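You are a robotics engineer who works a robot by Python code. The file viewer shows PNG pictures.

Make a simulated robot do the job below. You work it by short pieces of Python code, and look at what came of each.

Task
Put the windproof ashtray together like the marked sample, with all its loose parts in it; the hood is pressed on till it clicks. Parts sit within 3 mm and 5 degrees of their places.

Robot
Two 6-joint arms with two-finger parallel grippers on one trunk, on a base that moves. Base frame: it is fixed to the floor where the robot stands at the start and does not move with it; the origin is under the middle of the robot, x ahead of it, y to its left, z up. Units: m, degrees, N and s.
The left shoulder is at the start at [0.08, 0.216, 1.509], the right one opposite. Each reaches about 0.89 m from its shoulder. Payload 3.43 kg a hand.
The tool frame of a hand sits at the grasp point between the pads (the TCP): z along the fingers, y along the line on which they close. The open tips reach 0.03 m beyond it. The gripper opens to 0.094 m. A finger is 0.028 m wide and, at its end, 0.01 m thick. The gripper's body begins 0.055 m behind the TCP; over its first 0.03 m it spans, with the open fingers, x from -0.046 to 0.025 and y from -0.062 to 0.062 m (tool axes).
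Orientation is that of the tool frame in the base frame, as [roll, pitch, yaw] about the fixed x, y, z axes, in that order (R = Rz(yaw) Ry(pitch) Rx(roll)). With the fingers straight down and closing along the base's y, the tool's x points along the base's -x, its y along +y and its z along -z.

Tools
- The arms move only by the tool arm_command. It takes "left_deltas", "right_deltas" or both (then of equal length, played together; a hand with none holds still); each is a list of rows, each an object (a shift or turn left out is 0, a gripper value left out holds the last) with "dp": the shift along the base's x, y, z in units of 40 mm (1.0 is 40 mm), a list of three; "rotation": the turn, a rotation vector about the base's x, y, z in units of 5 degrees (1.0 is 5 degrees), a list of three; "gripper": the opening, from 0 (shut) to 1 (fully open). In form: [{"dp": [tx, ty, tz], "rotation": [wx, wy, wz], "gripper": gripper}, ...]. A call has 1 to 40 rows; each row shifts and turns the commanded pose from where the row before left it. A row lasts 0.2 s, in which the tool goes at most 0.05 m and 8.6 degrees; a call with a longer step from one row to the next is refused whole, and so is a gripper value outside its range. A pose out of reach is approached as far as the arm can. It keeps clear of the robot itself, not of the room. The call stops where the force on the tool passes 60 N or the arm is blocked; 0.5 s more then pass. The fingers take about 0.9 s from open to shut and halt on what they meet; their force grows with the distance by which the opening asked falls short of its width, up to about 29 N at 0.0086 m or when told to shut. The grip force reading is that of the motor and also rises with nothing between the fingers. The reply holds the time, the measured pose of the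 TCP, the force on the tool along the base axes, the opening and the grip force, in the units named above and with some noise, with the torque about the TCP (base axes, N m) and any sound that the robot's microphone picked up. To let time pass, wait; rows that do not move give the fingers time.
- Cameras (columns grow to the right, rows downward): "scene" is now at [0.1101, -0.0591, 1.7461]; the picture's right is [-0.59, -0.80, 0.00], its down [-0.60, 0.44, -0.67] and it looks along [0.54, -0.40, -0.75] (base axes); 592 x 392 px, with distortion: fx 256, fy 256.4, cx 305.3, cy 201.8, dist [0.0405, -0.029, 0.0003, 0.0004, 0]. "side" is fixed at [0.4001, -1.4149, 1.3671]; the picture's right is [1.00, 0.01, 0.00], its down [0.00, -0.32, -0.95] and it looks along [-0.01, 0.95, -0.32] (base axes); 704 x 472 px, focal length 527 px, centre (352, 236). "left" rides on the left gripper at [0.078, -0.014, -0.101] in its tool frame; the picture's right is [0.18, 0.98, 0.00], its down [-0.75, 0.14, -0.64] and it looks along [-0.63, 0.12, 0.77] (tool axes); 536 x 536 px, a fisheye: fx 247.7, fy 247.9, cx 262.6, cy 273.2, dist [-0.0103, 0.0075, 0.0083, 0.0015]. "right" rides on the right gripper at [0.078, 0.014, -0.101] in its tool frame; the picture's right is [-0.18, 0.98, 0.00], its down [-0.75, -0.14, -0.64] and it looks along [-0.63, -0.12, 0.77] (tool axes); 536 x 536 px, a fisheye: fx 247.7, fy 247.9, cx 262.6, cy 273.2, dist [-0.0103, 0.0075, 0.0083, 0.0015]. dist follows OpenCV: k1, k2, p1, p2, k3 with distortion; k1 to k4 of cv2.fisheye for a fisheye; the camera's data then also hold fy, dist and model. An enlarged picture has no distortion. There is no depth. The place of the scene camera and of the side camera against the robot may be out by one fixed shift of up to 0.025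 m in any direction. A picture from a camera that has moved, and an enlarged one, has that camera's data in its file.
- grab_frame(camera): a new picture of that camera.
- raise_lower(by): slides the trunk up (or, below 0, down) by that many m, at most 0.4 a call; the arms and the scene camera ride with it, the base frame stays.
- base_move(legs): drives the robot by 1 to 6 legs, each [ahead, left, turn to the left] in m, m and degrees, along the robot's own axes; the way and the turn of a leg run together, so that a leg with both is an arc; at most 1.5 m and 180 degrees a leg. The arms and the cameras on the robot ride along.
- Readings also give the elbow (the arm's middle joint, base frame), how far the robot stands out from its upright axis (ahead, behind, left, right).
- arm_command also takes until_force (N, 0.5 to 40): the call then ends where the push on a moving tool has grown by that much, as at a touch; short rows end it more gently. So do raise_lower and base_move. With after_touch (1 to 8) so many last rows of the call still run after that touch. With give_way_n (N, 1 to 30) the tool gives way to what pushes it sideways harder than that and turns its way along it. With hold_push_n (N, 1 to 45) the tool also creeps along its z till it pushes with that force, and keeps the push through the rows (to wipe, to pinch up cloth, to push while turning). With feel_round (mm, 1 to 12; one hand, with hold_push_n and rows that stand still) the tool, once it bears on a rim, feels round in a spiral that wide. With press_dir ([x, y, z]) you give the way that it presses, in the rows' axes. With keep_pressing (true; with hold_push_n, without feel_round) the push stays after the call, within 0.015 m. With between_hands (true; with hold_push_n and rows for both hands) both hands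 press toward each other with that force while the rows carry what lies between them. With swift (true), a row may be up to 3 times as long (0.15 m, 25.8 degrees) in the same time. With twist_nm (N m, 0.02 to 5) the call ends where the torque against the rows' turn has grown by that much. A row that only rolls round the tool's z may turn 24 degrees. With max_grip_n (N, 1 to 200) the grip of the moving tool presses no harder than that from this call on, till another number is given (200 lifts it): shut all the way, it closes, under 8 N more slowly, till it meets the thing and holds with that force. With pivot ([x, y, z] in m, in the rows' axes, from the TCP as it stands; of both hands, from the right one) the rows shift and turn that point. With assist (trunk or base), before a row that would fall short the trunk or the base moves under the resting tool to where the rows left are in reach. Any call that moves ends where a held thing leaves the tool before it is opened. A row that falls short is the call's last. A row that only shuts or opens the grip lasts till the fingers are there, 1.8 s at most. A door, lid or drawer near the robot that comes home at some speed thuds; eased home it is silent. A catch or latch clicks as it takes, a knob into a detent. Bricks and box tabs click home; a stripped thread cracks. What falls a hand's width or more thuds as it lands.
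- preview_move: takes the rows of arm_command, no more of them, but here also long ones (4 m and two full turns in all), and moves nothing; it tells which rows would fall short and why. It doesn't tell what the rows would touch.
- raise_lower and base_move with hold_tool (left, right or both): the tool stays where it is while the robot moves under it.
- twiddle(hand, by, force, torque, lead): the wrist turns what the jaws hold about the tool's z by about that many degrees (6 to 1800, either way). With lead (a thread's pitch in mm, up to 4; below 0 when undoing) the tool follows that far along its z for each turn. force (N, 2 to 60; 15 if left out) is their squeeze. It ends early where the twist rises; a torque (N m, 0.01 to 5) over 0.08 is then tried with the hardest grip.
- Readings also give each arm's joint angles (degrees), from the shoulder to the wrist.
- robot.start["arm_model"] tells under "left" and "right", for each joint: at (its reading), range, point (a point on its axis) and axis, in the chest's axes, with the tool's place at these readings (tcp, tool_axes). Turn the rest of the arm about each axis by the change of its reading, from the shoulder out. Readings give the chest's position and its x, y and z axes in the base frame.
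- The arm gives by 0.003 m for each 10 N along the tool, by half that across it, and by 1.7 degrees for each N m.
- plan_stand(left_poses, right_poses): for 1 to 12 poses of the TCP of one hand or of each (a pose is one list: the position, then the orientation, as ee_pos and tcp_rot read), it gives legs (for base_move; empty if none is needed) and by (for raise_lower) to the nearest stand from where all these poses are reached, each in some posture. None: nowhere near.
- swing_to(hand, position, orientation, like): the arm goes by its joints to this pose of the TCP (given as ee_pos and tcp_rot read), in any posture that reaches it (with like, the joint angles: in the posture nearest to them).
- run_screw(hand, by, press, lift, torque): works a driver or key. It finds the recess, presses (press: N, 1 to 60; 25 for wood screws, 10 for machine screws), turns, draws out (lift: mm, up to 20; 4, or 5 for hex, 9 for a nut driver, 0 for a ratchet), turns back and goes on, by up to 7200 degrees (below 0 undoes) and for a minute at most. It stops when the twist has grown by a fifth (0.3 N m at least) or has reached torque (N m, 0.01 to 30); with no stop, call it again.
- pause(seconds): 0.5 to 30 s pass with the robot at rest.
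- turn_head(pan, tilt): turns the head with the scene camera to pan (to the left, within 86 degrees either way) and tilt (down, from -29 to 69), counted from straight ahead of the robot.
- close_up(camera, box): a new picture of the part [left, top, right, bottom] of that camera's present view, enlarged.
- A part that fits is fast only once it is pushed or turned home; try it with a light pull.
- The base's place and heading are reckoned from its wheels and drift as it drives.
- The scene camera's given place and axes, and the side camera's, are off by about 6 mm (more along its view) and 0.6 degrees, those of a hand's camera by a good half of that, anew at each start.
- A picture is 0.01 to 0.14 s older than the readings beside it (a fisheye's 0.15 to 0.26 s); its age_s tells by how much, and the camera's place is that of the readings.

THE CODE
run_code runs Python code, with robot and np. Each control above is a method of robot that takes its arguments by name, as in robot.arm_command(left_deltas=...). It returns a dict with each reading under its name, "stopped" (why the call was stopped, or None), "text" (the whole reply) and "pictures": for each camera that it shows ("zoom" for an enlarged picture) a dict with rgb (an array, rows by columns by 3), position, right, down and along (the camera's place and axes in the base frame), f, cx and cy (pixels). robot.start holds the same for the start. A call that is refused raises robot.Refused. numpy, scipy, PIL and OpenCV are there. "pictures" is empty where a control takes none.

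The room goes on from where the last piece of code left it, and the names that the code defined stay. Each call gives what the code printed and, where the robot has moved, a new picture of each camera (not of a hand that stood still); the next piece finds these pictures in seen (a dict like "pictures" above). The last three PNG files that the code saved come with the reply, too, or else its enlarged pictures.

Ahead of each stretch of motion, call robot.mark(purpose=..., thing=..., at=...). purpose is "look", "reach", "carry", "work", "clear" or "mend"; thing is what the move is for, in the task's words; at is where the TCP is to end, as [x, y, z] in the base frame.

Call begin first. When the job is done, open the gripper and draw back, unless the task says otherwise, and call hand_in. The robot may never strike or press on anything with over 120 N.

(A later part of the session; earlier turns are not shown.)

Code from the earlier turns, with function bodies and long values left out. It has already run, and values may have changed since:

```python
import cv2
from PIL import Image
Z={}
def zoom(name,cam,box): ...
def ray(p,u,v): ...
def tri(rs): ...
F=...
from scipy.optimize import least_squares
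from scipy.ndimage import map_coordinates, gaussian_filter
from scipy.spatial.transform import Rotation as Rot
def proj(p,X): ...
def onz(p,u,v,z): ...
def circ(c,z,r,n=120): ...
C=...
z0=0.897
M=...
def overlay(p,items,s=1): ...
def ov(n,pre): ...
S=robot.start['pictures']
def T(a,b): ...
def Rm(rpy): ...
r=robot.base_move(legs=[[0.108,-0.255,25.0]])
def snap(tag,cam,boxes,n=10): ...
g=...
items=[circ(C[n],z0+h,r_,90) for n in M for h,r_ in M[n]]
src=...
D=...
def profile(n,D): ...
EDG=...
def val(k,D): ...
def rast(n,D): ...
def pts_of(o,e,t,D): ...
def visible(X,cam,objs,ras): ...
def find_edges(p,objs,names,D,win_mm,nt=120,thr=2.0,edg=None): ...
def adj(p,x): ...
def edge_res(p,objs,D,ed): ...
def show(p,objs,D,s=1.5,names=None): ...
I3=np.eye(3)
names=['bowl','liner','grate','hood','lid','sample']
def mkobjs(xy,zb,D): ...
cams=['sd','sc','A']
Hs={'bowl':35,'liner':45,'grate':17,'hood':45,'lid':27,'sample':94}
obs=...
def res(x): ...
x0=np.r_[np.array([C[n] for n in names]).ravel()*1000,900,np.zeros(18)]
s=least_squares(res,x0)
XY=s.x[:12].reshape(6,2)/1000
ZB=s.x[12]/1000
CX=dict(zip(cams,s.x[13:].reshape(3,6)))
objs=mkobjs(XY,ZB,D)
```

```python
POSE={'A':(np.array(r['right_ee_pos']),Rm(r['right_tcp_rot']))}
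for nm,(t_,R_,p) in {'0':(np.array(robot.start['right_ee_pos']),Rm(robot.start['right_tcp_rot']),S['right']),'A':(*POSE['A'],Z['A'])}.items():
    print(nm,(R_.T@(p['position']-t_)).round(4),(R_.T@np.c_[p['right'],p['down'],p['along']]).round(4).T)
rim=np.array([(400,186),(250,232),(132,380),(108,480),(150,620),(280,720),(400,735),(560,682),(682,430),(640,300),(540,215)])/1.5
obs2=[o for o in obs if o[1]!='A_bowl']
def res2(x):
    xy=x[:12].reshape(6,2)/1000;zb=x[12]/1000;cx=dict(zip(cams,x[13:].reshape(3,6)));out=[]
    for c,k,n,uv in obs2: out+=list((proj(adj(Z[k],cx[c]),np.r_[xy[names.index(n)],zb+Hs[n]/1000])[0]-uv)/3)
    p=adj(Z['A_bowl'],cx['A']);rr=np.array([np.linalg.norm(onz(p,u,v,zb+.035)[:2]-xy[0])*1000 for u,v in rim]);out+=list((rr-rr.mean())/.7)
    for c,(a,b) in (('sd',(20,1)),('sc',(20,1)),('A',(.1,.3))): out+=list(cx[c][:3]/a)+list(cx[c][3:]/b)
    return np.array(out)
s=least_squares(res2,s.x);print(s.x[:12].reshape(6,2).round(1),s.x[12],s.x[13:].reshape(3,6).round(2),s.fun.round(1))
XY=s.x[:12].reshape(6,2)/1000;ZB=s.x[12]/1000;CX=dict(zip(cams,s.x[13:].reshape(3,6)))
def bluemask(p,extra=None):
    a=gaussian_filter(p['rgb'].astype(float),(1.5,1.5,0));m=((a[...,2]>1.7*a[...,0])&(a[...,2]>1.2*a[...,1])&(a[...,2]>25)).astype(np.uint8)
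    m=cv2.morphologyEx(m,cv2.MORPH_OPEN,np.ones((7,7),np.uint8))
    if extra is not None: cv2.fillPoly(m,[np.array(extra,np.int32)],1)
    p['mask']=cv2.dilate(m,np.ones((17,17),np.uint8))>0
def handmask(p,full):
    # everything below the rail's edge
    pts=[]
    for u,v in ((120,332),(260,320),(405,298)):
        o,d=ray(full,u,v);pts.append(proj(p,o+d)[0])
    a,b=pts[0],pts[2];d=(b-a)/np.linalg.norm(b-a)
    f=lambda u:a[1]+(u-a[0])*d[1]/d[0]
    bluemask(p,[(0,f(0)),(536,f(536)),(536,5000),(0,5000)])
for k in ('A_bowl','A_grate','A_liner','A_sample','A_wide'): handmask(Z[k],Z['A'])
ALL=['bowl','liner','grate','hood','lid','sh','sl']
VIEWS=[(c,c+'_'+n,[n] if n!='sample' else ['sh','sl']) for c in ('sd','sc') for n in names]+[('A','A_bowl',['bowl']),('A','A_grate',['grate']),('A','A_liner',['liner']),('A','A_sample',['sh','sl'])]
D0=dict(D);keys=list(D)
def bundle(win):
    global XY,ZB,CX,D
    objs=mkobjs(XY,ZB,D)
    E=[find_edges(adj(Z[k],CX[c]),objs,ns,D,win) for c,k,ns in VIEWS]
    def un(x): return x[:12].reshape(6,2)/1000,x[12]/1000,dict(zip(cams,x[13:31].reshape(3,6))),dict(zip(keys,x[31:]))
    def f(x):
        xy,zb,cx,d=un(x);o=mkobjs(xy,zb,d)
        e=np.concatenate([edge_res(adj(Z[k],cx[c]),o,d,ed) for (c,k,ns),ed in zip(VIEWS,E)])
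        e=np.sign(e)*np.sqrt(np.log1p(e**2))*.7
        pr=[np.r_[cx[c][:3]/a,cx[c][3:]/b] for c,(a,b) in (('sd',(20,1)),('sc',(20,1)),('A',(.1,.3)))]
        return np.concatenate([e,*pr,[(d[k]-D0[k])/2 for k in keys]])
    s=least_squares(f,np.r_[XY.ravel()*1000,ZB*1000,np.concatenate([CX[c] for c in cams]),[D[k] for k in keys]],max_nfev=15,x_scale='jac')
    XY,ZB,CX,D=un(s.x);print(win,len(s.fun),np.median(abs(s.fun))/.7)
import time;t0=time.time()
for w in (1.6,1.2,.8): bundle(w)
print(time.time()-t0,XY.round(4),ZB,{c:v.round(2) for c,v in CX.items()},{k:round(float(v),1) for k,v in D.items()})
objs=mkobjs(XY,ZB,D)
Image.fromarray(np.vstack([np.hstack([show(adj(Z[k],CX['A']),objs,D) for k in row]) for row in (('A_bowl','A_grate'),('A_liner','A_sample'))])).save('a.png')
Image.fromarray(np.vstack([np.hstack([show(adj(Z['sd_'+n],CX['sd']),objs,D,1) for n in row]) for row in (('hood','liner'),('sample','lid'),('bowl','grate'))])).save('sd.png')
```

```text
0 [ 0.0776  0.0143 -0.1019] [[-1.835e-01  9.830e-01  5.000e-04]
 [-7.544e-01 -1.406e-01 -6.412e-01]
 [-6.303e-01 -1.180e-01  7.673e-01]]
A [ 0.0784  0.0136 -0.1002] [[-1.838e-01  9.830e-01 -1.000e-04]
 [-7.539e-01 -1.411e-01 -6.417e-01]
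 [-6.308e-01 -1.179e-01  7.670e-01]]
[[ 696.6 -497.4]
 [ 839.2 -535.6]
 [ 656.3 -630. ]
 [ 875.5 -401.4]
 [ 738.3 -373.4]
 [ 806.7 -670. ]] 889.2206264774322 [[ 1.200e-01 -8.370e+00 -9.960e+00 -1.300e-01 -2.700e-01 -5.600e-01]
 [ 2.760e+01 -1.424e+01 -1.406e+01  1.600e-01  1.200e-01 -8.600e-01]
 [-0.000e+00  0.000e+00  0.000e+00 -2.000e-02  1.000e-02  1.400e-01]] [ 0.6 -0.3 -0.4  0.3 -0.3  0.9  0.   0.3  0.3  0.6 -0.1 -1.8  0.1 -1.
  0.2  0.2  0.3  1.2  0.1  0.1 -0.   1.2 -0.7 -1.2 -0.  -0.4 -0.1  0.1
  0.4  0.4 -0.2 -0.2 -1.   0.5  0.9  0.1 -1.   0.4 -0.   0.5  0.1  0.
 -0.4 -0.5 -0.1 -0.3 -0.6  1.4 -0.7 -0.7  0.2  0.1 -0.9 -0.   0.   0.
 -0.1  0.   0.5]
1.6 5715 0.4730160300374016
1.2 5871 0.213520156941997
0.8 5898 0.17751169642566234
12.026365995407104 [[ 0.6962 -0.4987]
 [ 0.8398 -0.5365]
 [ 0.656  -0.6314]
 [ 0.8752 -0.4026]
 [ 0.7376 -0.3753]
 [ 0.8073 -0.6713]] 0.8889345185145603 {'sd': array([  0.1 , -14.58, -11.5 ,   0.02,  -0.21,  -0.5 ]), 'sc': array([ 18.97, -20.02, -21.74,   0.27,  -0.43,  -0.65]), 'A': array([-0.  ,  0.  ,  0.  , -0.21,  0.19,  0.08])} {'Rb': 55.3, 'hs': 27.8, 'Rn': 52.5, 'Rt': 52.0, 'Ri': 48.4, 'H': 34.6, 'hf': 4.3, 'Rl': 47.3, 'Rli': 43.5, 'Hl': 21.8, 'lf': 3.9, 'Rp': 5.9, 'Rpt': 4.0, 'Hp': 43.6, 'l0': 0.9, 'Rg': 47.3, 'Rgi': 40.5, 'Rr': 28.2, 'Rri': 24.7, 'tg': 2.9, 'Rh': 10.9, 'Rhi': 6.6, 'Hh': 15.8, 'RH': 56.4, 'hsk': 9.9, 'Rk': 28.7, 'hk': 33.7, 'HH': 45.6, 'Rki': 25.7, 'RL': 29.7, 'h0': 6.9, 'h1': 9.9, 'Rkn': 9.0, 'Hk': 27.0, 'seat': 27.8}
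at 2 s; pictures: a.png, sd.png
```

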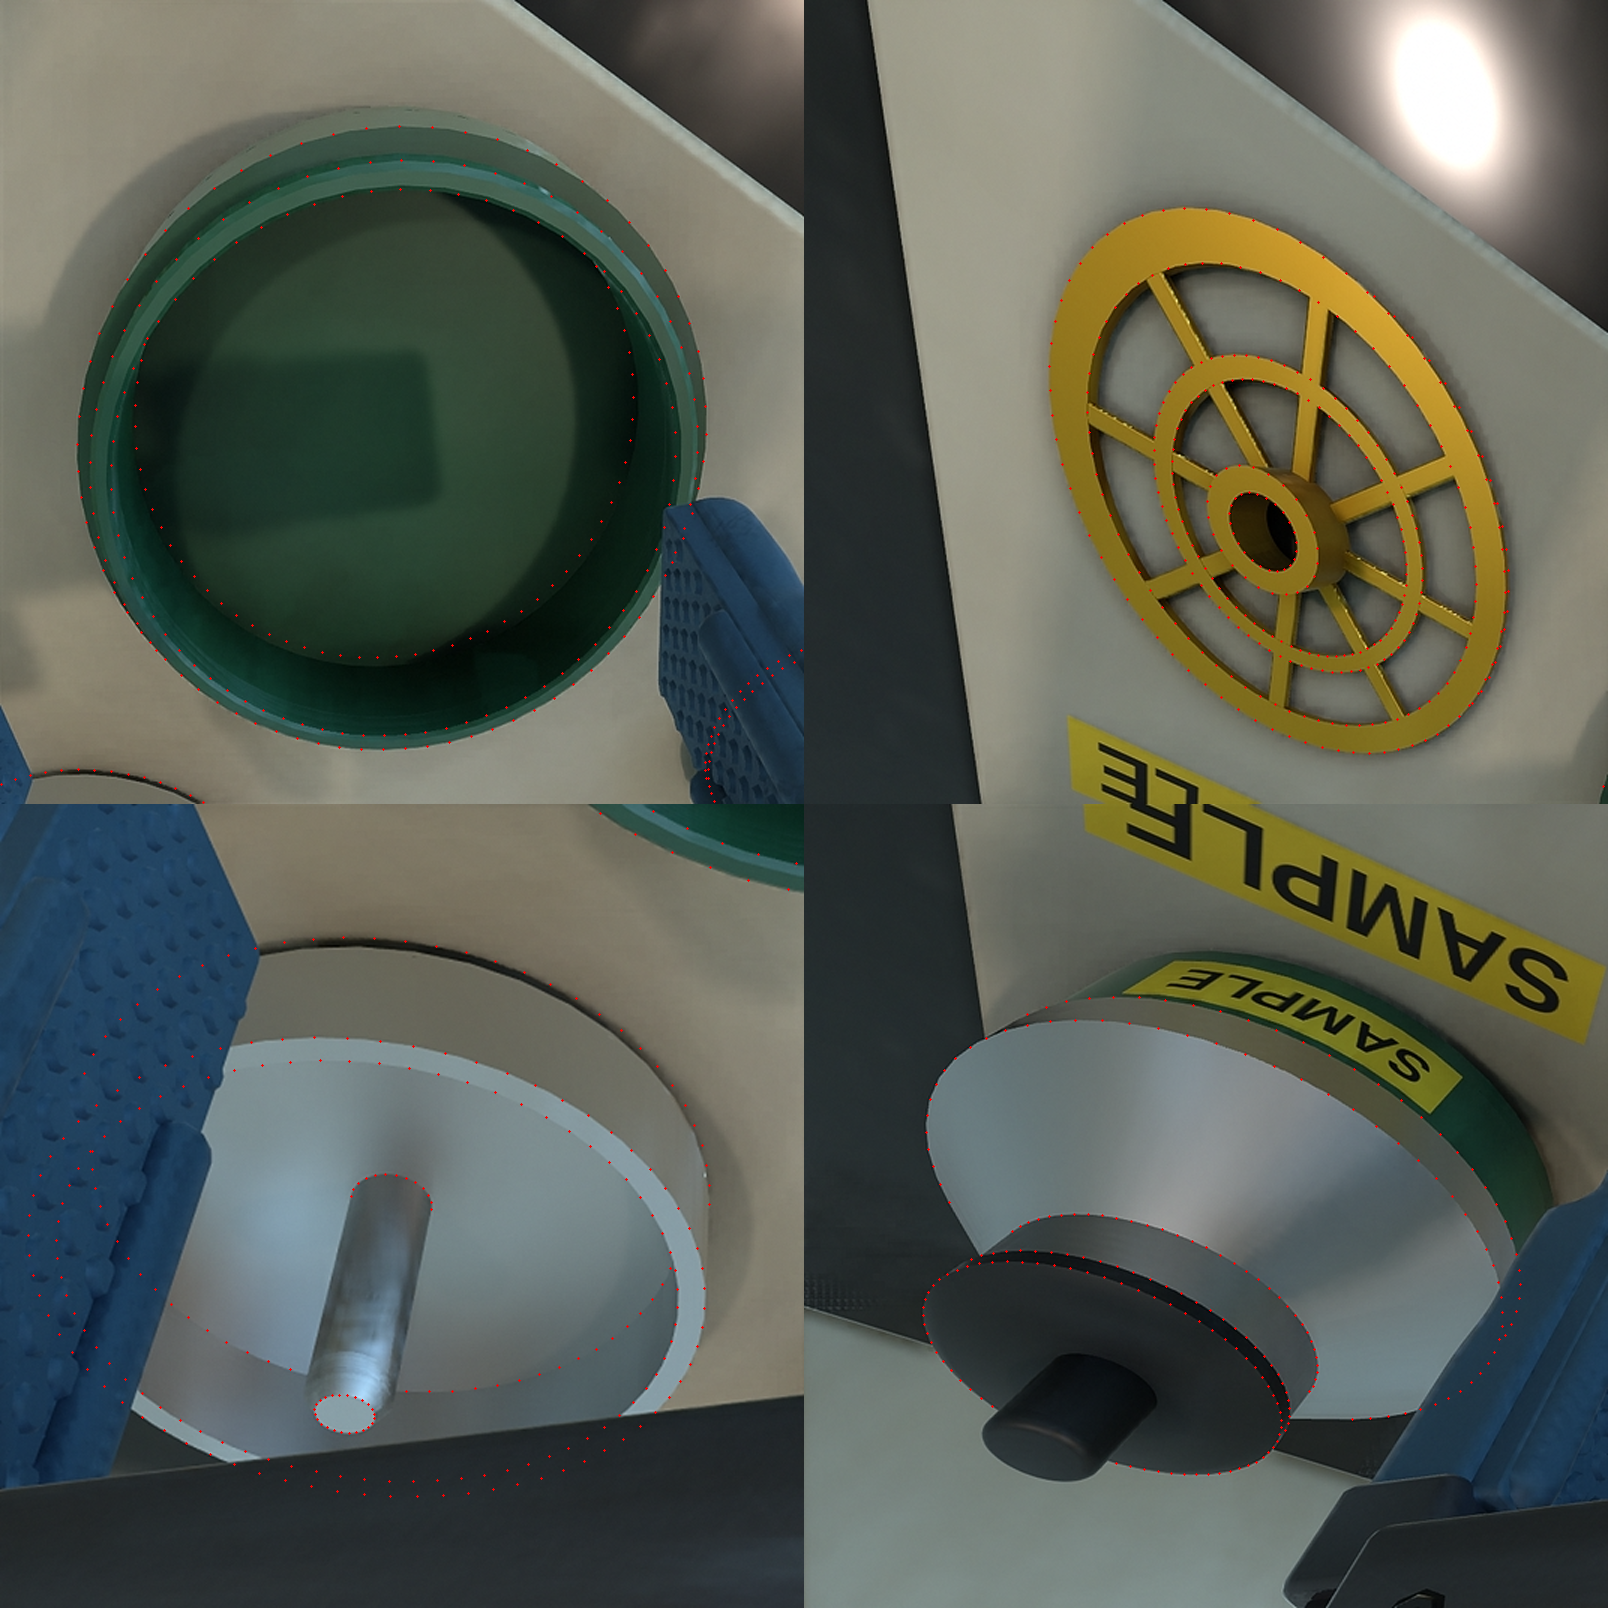

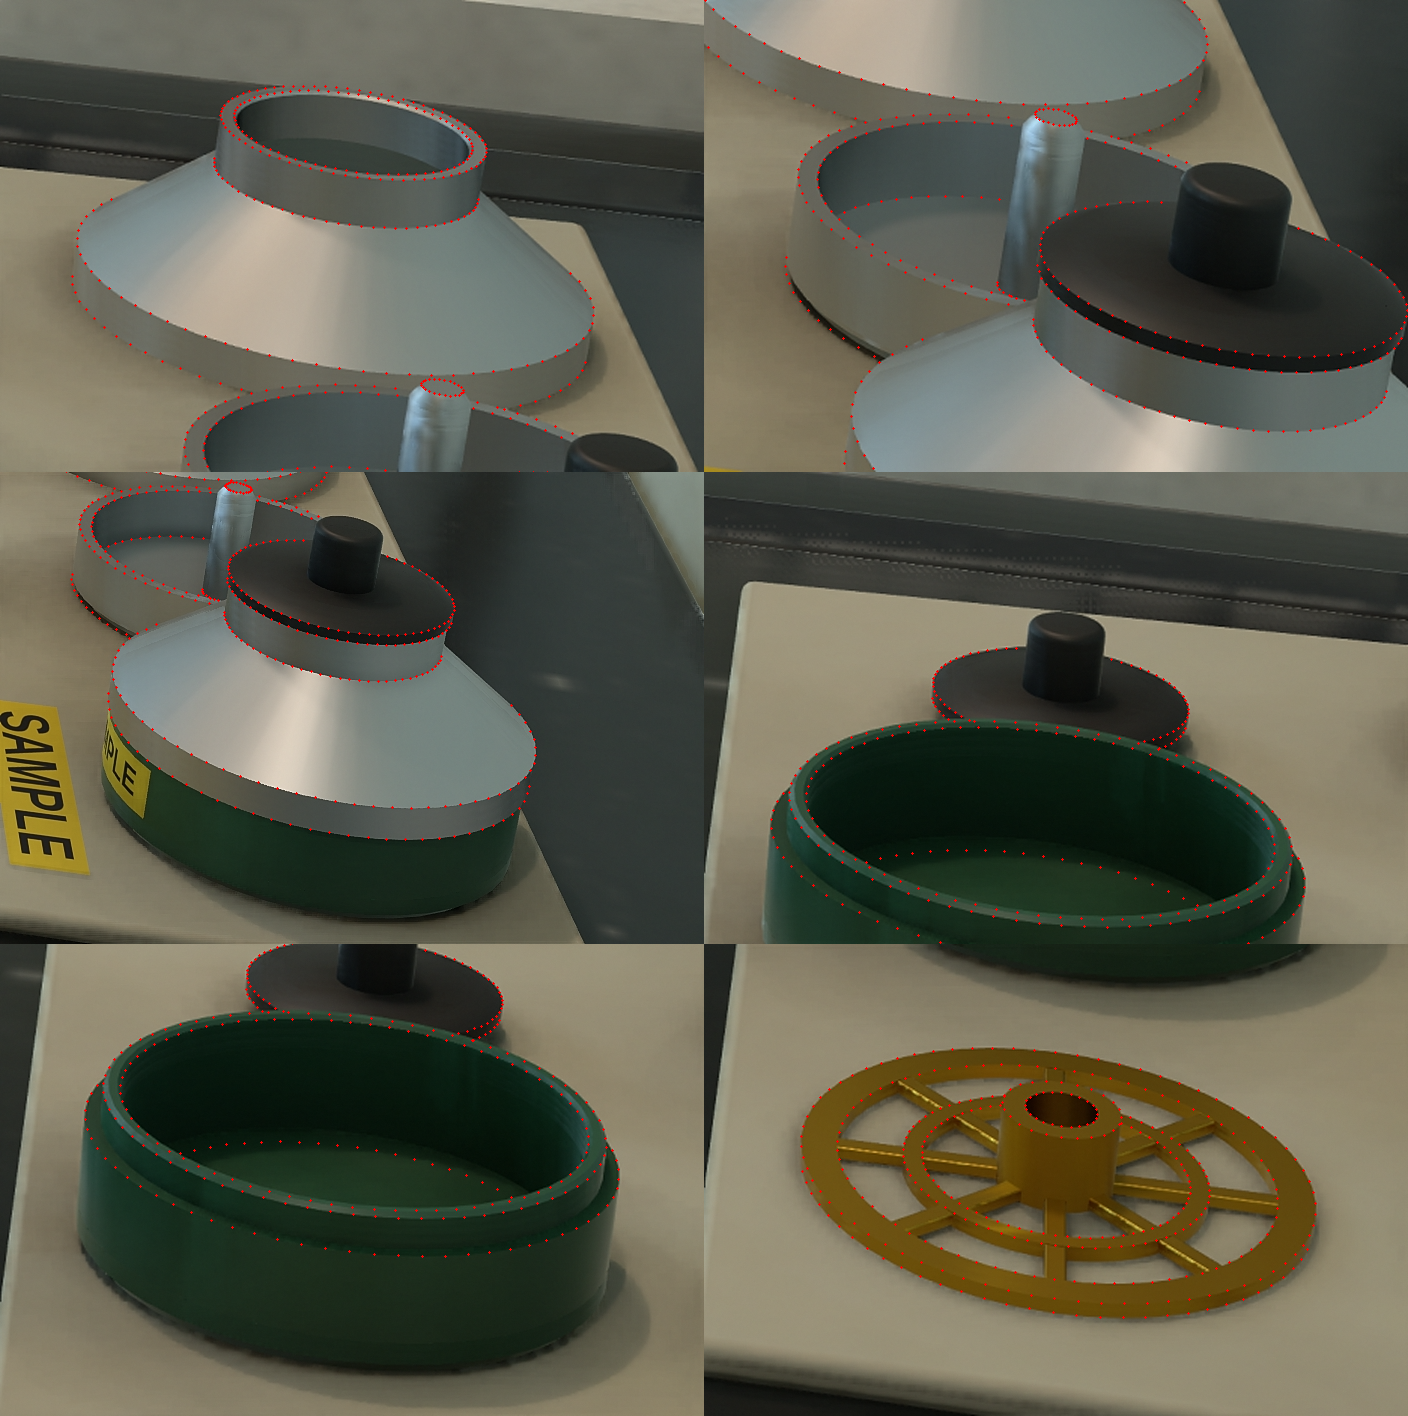

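```python
CAM_T=np.array([0.078,0.014,-0.101])
CAM_R=np.array([[-0.1837,0.9830,0.0002],[-0.7541,-0.1409,-0.6415],[-0.6306,-0.1180,0.7671]]).T
CAM_R=Rot.from_matrix(CAM_R).as_matrix()
def tcp_from(p):
    R=np.c_[p['right'],p['down'],p['along']]@CAM_R.T
    return p['position']-R@CAM_T,R
from scipy.ndimage import gaussian_filter1d
def path_rows(way,step=0.03,grip=None,rot=None,blend=0.012,nmin=3,gspan=(0,1)):
    way=np.array(way,float);seg=np.linalg.norm(np.diff(way,axis=0),axis=1);cum=np.r_[0,np.cumsum(seg)];L=cum[-1]
    s=np.linspace(0,L,400);Pp=np.c_[[np.interp(s,cum,way[:,i]) for i in range(3)]].T
    if len(way)>2:
        ext=np.vstack([2*Pp[0]-Pp[:0:-1],Pp,2*Pp[-1]-Pp[-2::-1]]);Pp=gaussian_filter1d(ext,blend/L*400,axis=0)[399:799]
        Pp[0]=way[0];Pp[-1]=way[-1]
    n=max(nmin,int(np.ceil(L/step*1.5)));u=np.linspace(0,1,n+1);e=3*u**2-2*u**3
    Q=np.c_[[np.interp(e*L,s,Pp[:,i]) for i in range(3)]].T;rows=[]
    for i in range(n):
        row={'dp':((Q[i+1]-Q[i])/.04).tolist()}
        if rot is not None: row['rotation']=(np.array(rot)*(e[i+1]-e[i])/5).tolist()
        if grip is not None:
            a=np.clip((u[i+1]-gspan[0])/(gspan[1]-gspan[0]),0,1);row['gripper']=float((grip[0]+(grip[1]-grip[0])*a)/.094)
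        rows.append(row)
    return rows
def rep(r):
    global last
    last=r
    print('stopped',r['stopped'],'|',*[f"{k[6:]}={r[k]}" for k in r if k.startswith('right_') and 'elbow' not in k],'chest',r.get('chest position'))
    known=('clock','left_','right_','trunk','robot x','stands','chest','head')
    for l in r['text'].split('\n'):
        if not l.startswith(known): print('  >>',l)
def here():
    p=robot.grab_frame(camera='right')['pictures']['right'];return tcp_from(p)
t,R=here();print(t.round(4),Rot.from_matrix(R).as_euler('xyz',degrees=True).round(2))
rows=path_rows([t,[0.842,-0.5366,0.978]],grip=(.094,.04),gspan=(0,.8))
pv=robot.preview_move(right_deltas=rows+[{'dp':[0,0,-1]},{'dp':[.9,3.4,.3]}]);print(pv['text'])
```

```text
[ 0.7023 -0.5097  0.9976] [ 1.7988e+02  2.0000e-02 -1.5541e+02]
every row is in reach
at 2 s; pictures: scene, side
```

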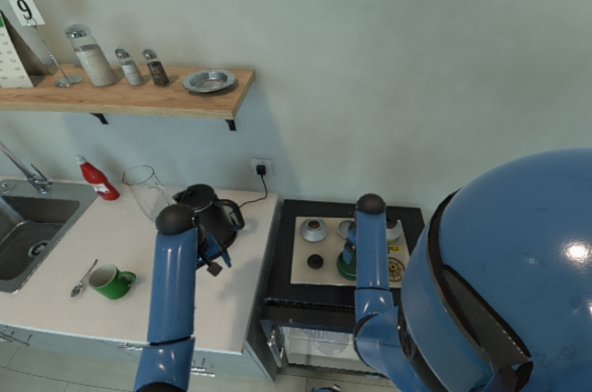

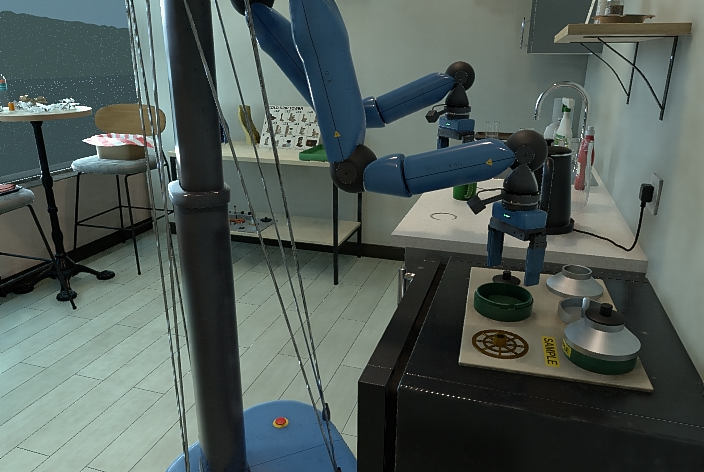

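```python
zoom('A_sdf','side',[468,205,562,292])
robot.mark(purpose="reach",thing="ashtray liner",at=[0.842,-0.5366,0.94])
r=robot.arm_command(right_deltas=rows);rep(r)
t,R=here();print(t.round(4),Rot.from_matrix(R).as_euler('xyz',degrees=True).round(2))
zoom('B_liner','right',[180,125,330,275]);zoom('B_wide','right',[130,60,470,330]);zoom('B_sdf','side',[535,225,640,330])
```

```text
stopped None | ee_pos=[0.8402, -0.5365, 0.9793] tcp_rot=[180.0, 0.1, -155.5] wrist_force=[-0.1, 0.3, 0.6] torque=[-0.01, 0.0, -0.01] finger_gap=0.0401 grasp_force=0.1 joint angles=[40.7, 31.0, 0.0, 59.8, 0.1, -90.8, -40.6] chest [0.1617, -0.226, 1.5085]
  >> right joints allow a turn about the tool's z of: [210.0, -130.0]
[ 0.8417 -0.5363  0.9787] [-1.7994e+02  7.0000e-02 -1.5542e+02]
at 4 s; pictures: scene, right, side, 054_zoom.png, 055_zoom.png, 056_zoom.png
```

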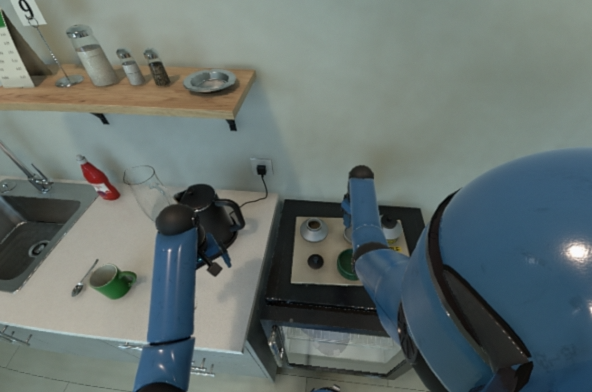

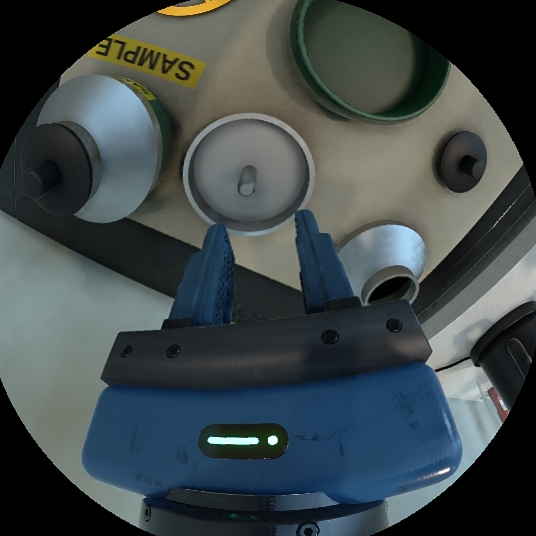

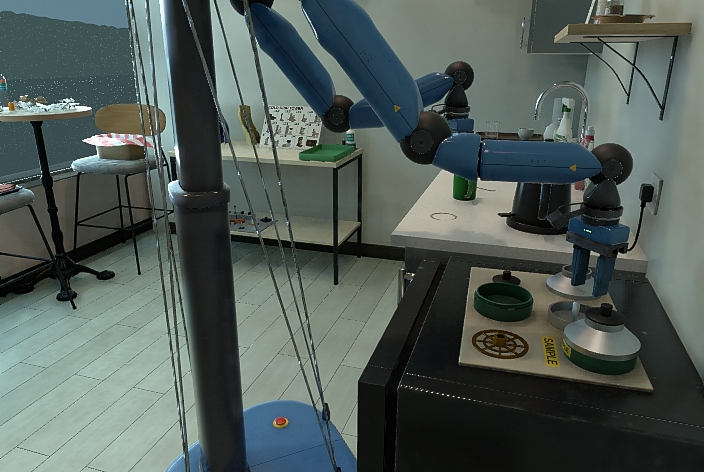

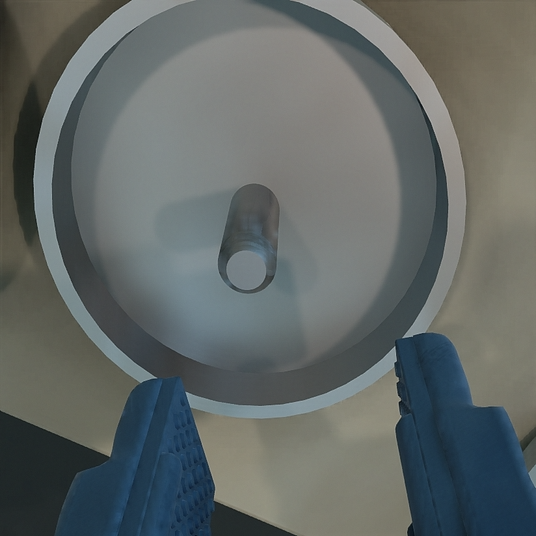

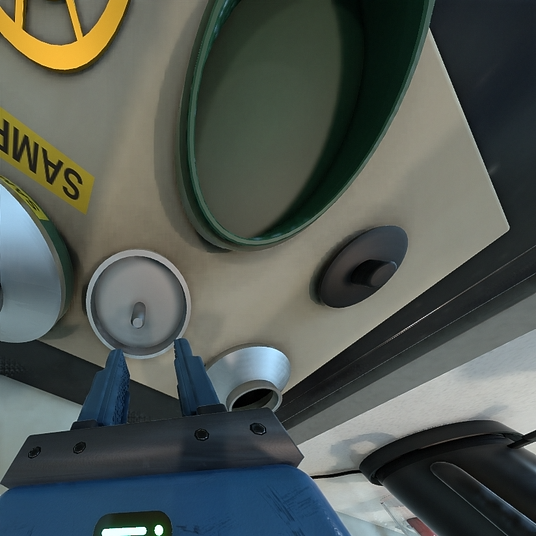

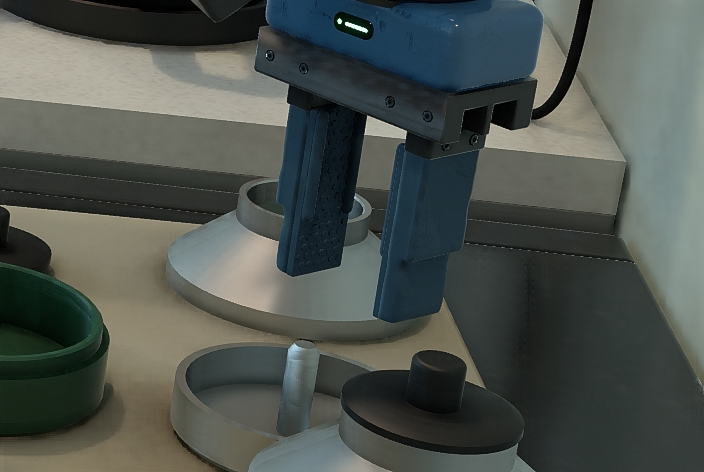

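```python
Z['B']=robot.grab_frame(camera='right')['pictures']['right']
for k,b in {'liner':[175,105,322,245],'hood':[325,212,435,312],'lid':[425,122,495,200],'sample':[15,65,180,230],'bowl':[285,25,455,130]}.items():
    zoom('B_'+k,'right',b);handmask(Z['B_'+k],Z['B'])
VIEWS+= [('B','B_'+n,[n]) for n in ('liner','hood','lid','bowl')]+[('B','B_sample',['sh','sl'])]
cams=['sd','sc','A','B'];CX['B']=CX['A'].copy()
D.update(H=35.6,Rt=51.3,Ri=48.6,hf=6);D0=dict(D)
def bundle(win):
    global XY,ZB,CX,D
    objs=mkobjs(XY,ZB,D);nc=len(cams)
    E=[find_edges(adj(Z[k],CX[c]),objs,ns,D,win.get(c,.6) if isinstance(win,dict) else win) for c,k,ns in VIEWS]
    def un(x): return x[:12].reshape(6,2)/1000,x[12]/1000,dict(zip(cams,x[13:13+6*nc].reshape(nc,6))),dict(zip(keys,x[13+6*nc:]))
    def f(x):
        xy,zb,cx,d=un(x);o=mkobjs(xy,zb,d)
        e=np.concatenate([edge_res(adj(Z[k],cx[c]),o,d,ed) for (c,k,ns),ed in zip(VIEWS,E)])
        e=np.sign(e)*np.sqrt(np.log1p(e**2))*.7
        pr=[np.r_[cx[c][:3]/a,cx[c][3:]/b] for c,(a,b) in (('sd',(20,1)),('sc',(20,1)),('A',(.01,.5)))]
        for c in cams[3:]: pr.append(np.r_[(cx[c]-cx['A'])[:3]/.3,(cx[c]-cx['A'])[3:]/.05])
        return np.concatenate([e,*pr,[(d[k]-D0[k])/3 for k in keys]])
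    s=least_squares(f,np.r_[XY.ravel()*1000,ZB*1000,np.concatenate([CX[c] for c in cams]),[D[k] for k in keys]],max_nfev=20,x_scale='jac')
    XY,ZB,CX,D=un(s.x);print(win,len(s.fun),np.median(abs(s.fun))/.7)
for w in ({'B':2.5},{'B':1.5},.7,.5): bundle(w)
print(XY.round(4),ZB,{c:v.round(2) for c,v in CX.items()},{k:round(float(v),1) for k,v in D.items()})
objs=mkobjs(XY,ZB,D)
Image.fromarray(np.vstack([np.hstack([show(adj(Z[k],CX[k[0]]),objs,D,1.1) for k in row]) for row in (('A_bowl','B_bowl','B_hood'),('B_liner','B_sample','B_lid'))])).save('a.png')
zoom('B_tips','right',[195,185,335,265]);zoom('B_sdt','side',[565,270,625,310])
Image.fromarray(cv2.resize(Z['B_tips']['rgb'],None,fx=2,fy=2,interpolation=cv2.INTER_CUBIC)).save('b.png')
Image.fromarray(cv2.resize(Z['B_sdt']['rgb'],None,fx=2,fy=2,interpolation=cv2.INTER_CUBIC)).save('c.png')
```

```text
{'B': 2.5} 6639 0.21829784705656463
{'B': 1.5} 6550 0.22793431145764004
0.7 6409 0.22621898129995135
0.5 6394 0.2379987552347633
[[ 0.6969 -0.4983]
 [ 0.8419 -0.5362]
 [ 0.6565 -0.6324]
 [ 0.8774 -0.4009]
 [ 0.7385 -0.3736]
 [ 0.8093 -0.6724]] 0.8869617748825488 {'sd': array([ -0.49, -23.73,  -9.22,   0.03,  -0.21,  -0.4 ]), 'sc': array([ 13.8 , -16.38, -15.3 ,   0.27,  -0.4 ,  -0.56]), 'A': array([-0.  ,  0.  ,  0.  , -0.21,  0.19,  0.18]), 'B': array([-0.05,  0.01, -0.28, -0.23,  0.19,  0.12])} {'Rb': 55.9, 'hs': 28.0, 'Rn': 52.5, 'Rt': 51.5, 'Ri': 49.5, 'H': 36.0, 'hf': 6.6, 'Rl': 47.8, 'Rli': 43.9, 'Hl': 22.0, 'lf': 4.0, 'Rp': 6.0, 'Rpt': 4.0, 'Hp': 44.0, 'l0': 0.8, 'Rg': 47.7, 'Rgi': 40.9, 'Rr': 28.5, 'Rri': 24.9, 'tg': 2.9, 'Rh': 11.0, 'Rhi': 6.7, 'Hh': 16.0, 'RH': 57.0, 'hsk': 10.0, 'Rk': 29.0, 'hk': 34.1, 'HH': 46.0, 'Rki': 26.1, 'RL': 29.9, 'h0': 7.0, 'h1': 10.0, 'Rkn': 9.0, 'Hk': 27.0, 'seat': 28.0}
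at 4 s; pictures: a.png, b.png, c.png
```

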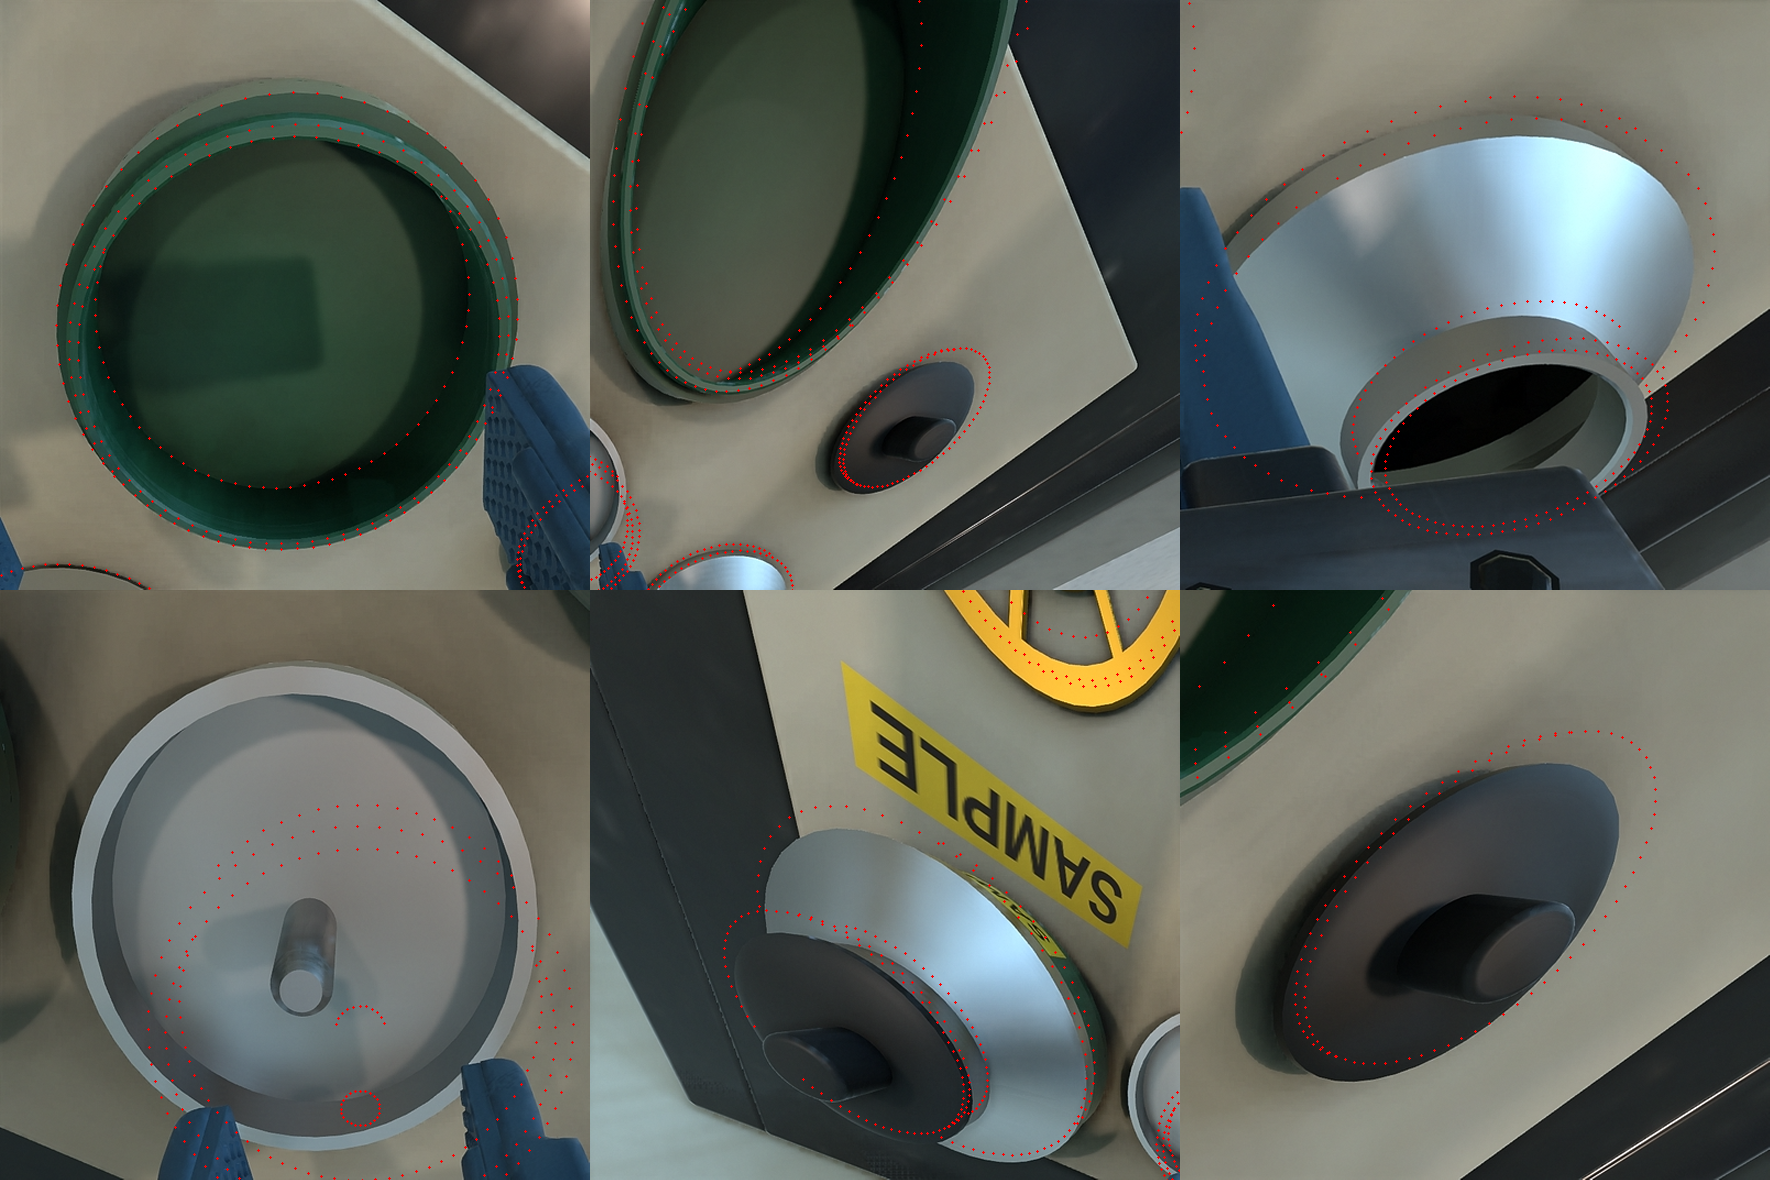

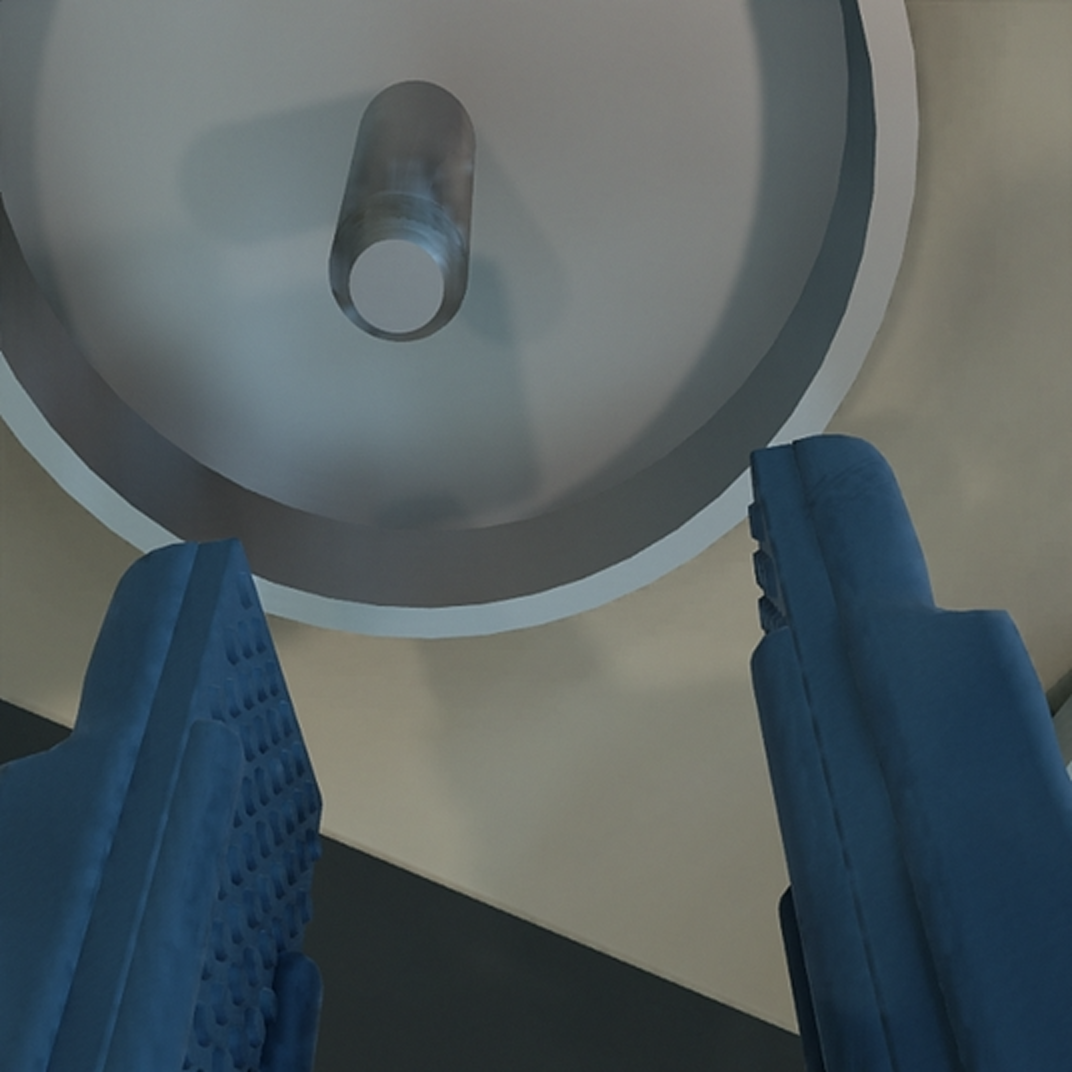

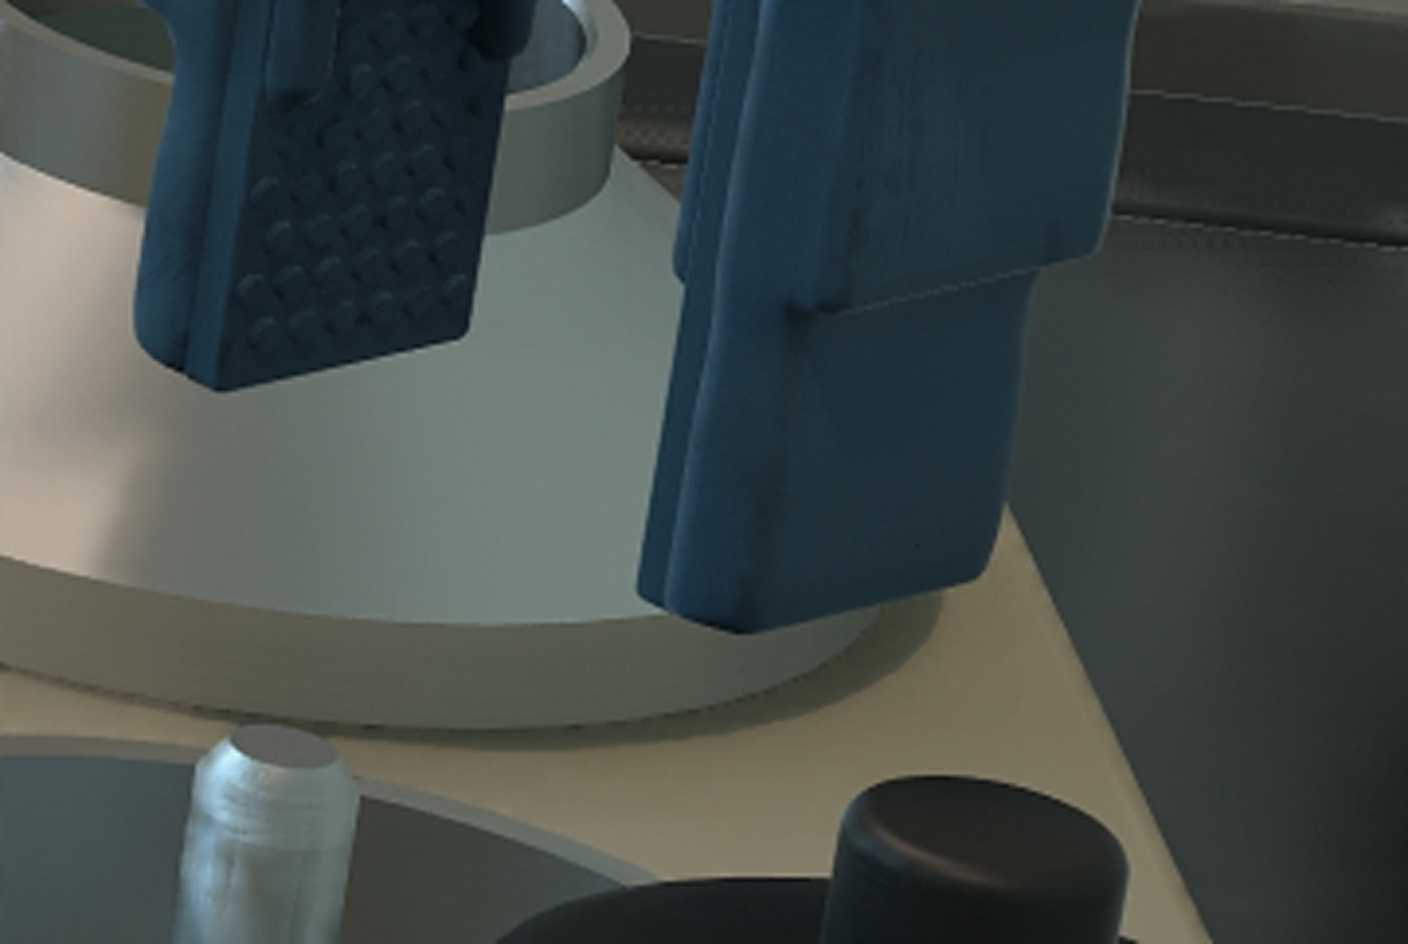

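```python
D.update(hf=6.5)
def rob(e): return np.sign(e)*np.sqrt(np.log1p(e**2))
def fit_cam(views,objs,x0,wins=(3,2,1,.6),prior=(5,.3),verbose=True):
    x=np.array(x0,float)
    for w in wins:
        E=[find_edges(adj(Z[k],x),objs,ns,D,w) for k,ns in views]
        f=lambda y:np.r_[rob(np.concatenate([edge_res(adj(Z[k],y),objs,D,ed) for (k,ns),ed in zip(views,E)])/max(1,w)),(y-x0)[:3]/prior[0],(y-x0)[3:]/prior[1]]
        s=least_squares(f,x,x_scale='jac');x=s.x
    if verbose: print('cam',x.round(2),'n',len(s.fun),'med',np.median(abs(s.fun)).round(2))
    return x
def fit_obj(k,ps,objs,free='xy',wins=(2.5,1.5,.8,.5),edg=None,verbose=True):
    n,c0,R0=objs[k];idx=['xyzab'.index(c) for c in free];x=np.zeros(len(idx))
    def mk(y):
        v=np.zeros(5);v[idx]=y;o=dict(objs);o[k]=(n,c0+v[:3]/1000,Rot.from_rotvec(np.radians([v[3],v[4],0])).as_matrix()@R0);return o
    for w in wins:
        E=[find_edges(p,mk(x),[k],D,w,edg=edg) for p in ps]
        f=lambda y:np.r_[rob(np.concatenate([edge_res(p,mk(y),D,ed) for p,ed in zip(ps,E)])/max(1,w)),y/10]
        s=least_squares(f,x+1e-3,x_scale='jac',diff_step=None);x=s.x
    o=mk(x)[k]
    if verbose: print(k,o[1].round(4),'shift',x.round(2),'tilt',np.degrees(o[2][:2,2]).round(2),'n',len(s.fun),'med',np.median(abs(s.fun)).round(2))
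    return o
zoom('B_sdall','side',[455,255,660,395])
pB=adj(Z['B_lid'],CX['A']);print('lid knob by B',onz(pB,(1525-1180)/1.1,(950-590)/1.1,ZB+.027))
vB=[('B_hood',['hood']),('B_lid',['lid']),('B_bowl',['bowl','lid']),('B_sample',['sh','sl','grate'])]
dl=objs['lid'][1]-onz(pB,(1525-1180)/1.1,(950-590)/1.1,ZB+.027)
CX['B']=fit_cam(vB,objs,np.r_[dl[:2]*1000,0,CX['A'][3:]])
X=onz(adj(Z['B_tips'],CX['B']),397/2,286/2,ZB+.044);print(X,onz(adj(Z['B_sdt'],CX['sd']),284/2,746/2,ZB+.044))
objs['liner']=('liner',np.r_[X[:2],ZB],I3)
objs['liner']=fit_obj('liner',[adj(Z['B_liner'],CX['B'])],objs)
fit_obj('liner',[adj(Z['B_liner'],CX['B'])],objs,'xyzab')
for k in ('liner','bowl','grate','lid','hood','sh'): fit_obj(k,[adj(Z['B_sdall'],CX['sd'])],objs)
Image.fromarray(np.vstack([np.hstack([show(adj(Z[k],CX[k[0]]),objs,D,1.1) for k in row]) for row in (('A_bowl','B_bowl','B_hood'),('B_liner','B_sample','B_lid'))])).save('a.png')
Image.fromarray(show(adj(Z['B_sdall'],CX['sd']),objs,D,2)).save('b.png')
```

```text
lid knob by B [ 0.74208389 -0.37315679  0.91396177]
cam [-4.16 -0.51  0.14  0.05  0.35  0.18] n 1303 med 0.24
[ 0.81655609 -0.55266177  0.93096177] [ 0.81662687 -0.55322996  0.93096177]
liner [ 0.8166 -0.5528  0.887 ] shift [ 0.03 -0.13] tilt [0. 0.] n 371 med 0.03
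liner [ 0.8166 -0.5528  0.8869] shift [ 0.01 -0.   -0.08  0.    0.  ] tilt [ 0. -0.] n 374 med 0.02
liner [ 0.8165 -0.5527  0.887 ] shift [-0.09  0.05] tilt [0. 0.] n 219 med 0.24
bowl [ 0.6969 -0.4974  0.887 ] shift [0.06 0.89] tilt [0. 0.] n 345 med 0.63
grate [ 0.6564 -0.6322  0.887 ] shift [-0.06  0.16] tilt [0. 0.] n 573 med 0.01
lid [ 0.7384 -0.3733  0.887 ] shift [-0.07  0.22] tilt [0. 0.] n 107 med 0.25
hood [ 0.8775 -0.4007  0.887 ] shift [0.06 0.17] tilt [0. 0.] n 377 med 0.25
sh [ 0.8092 -0.6724  0.915 ] shift [-0.09  0.05] tilt [0. 0.] n 196 med 0.01
at 4 s; pictures: a.png, b.png
```

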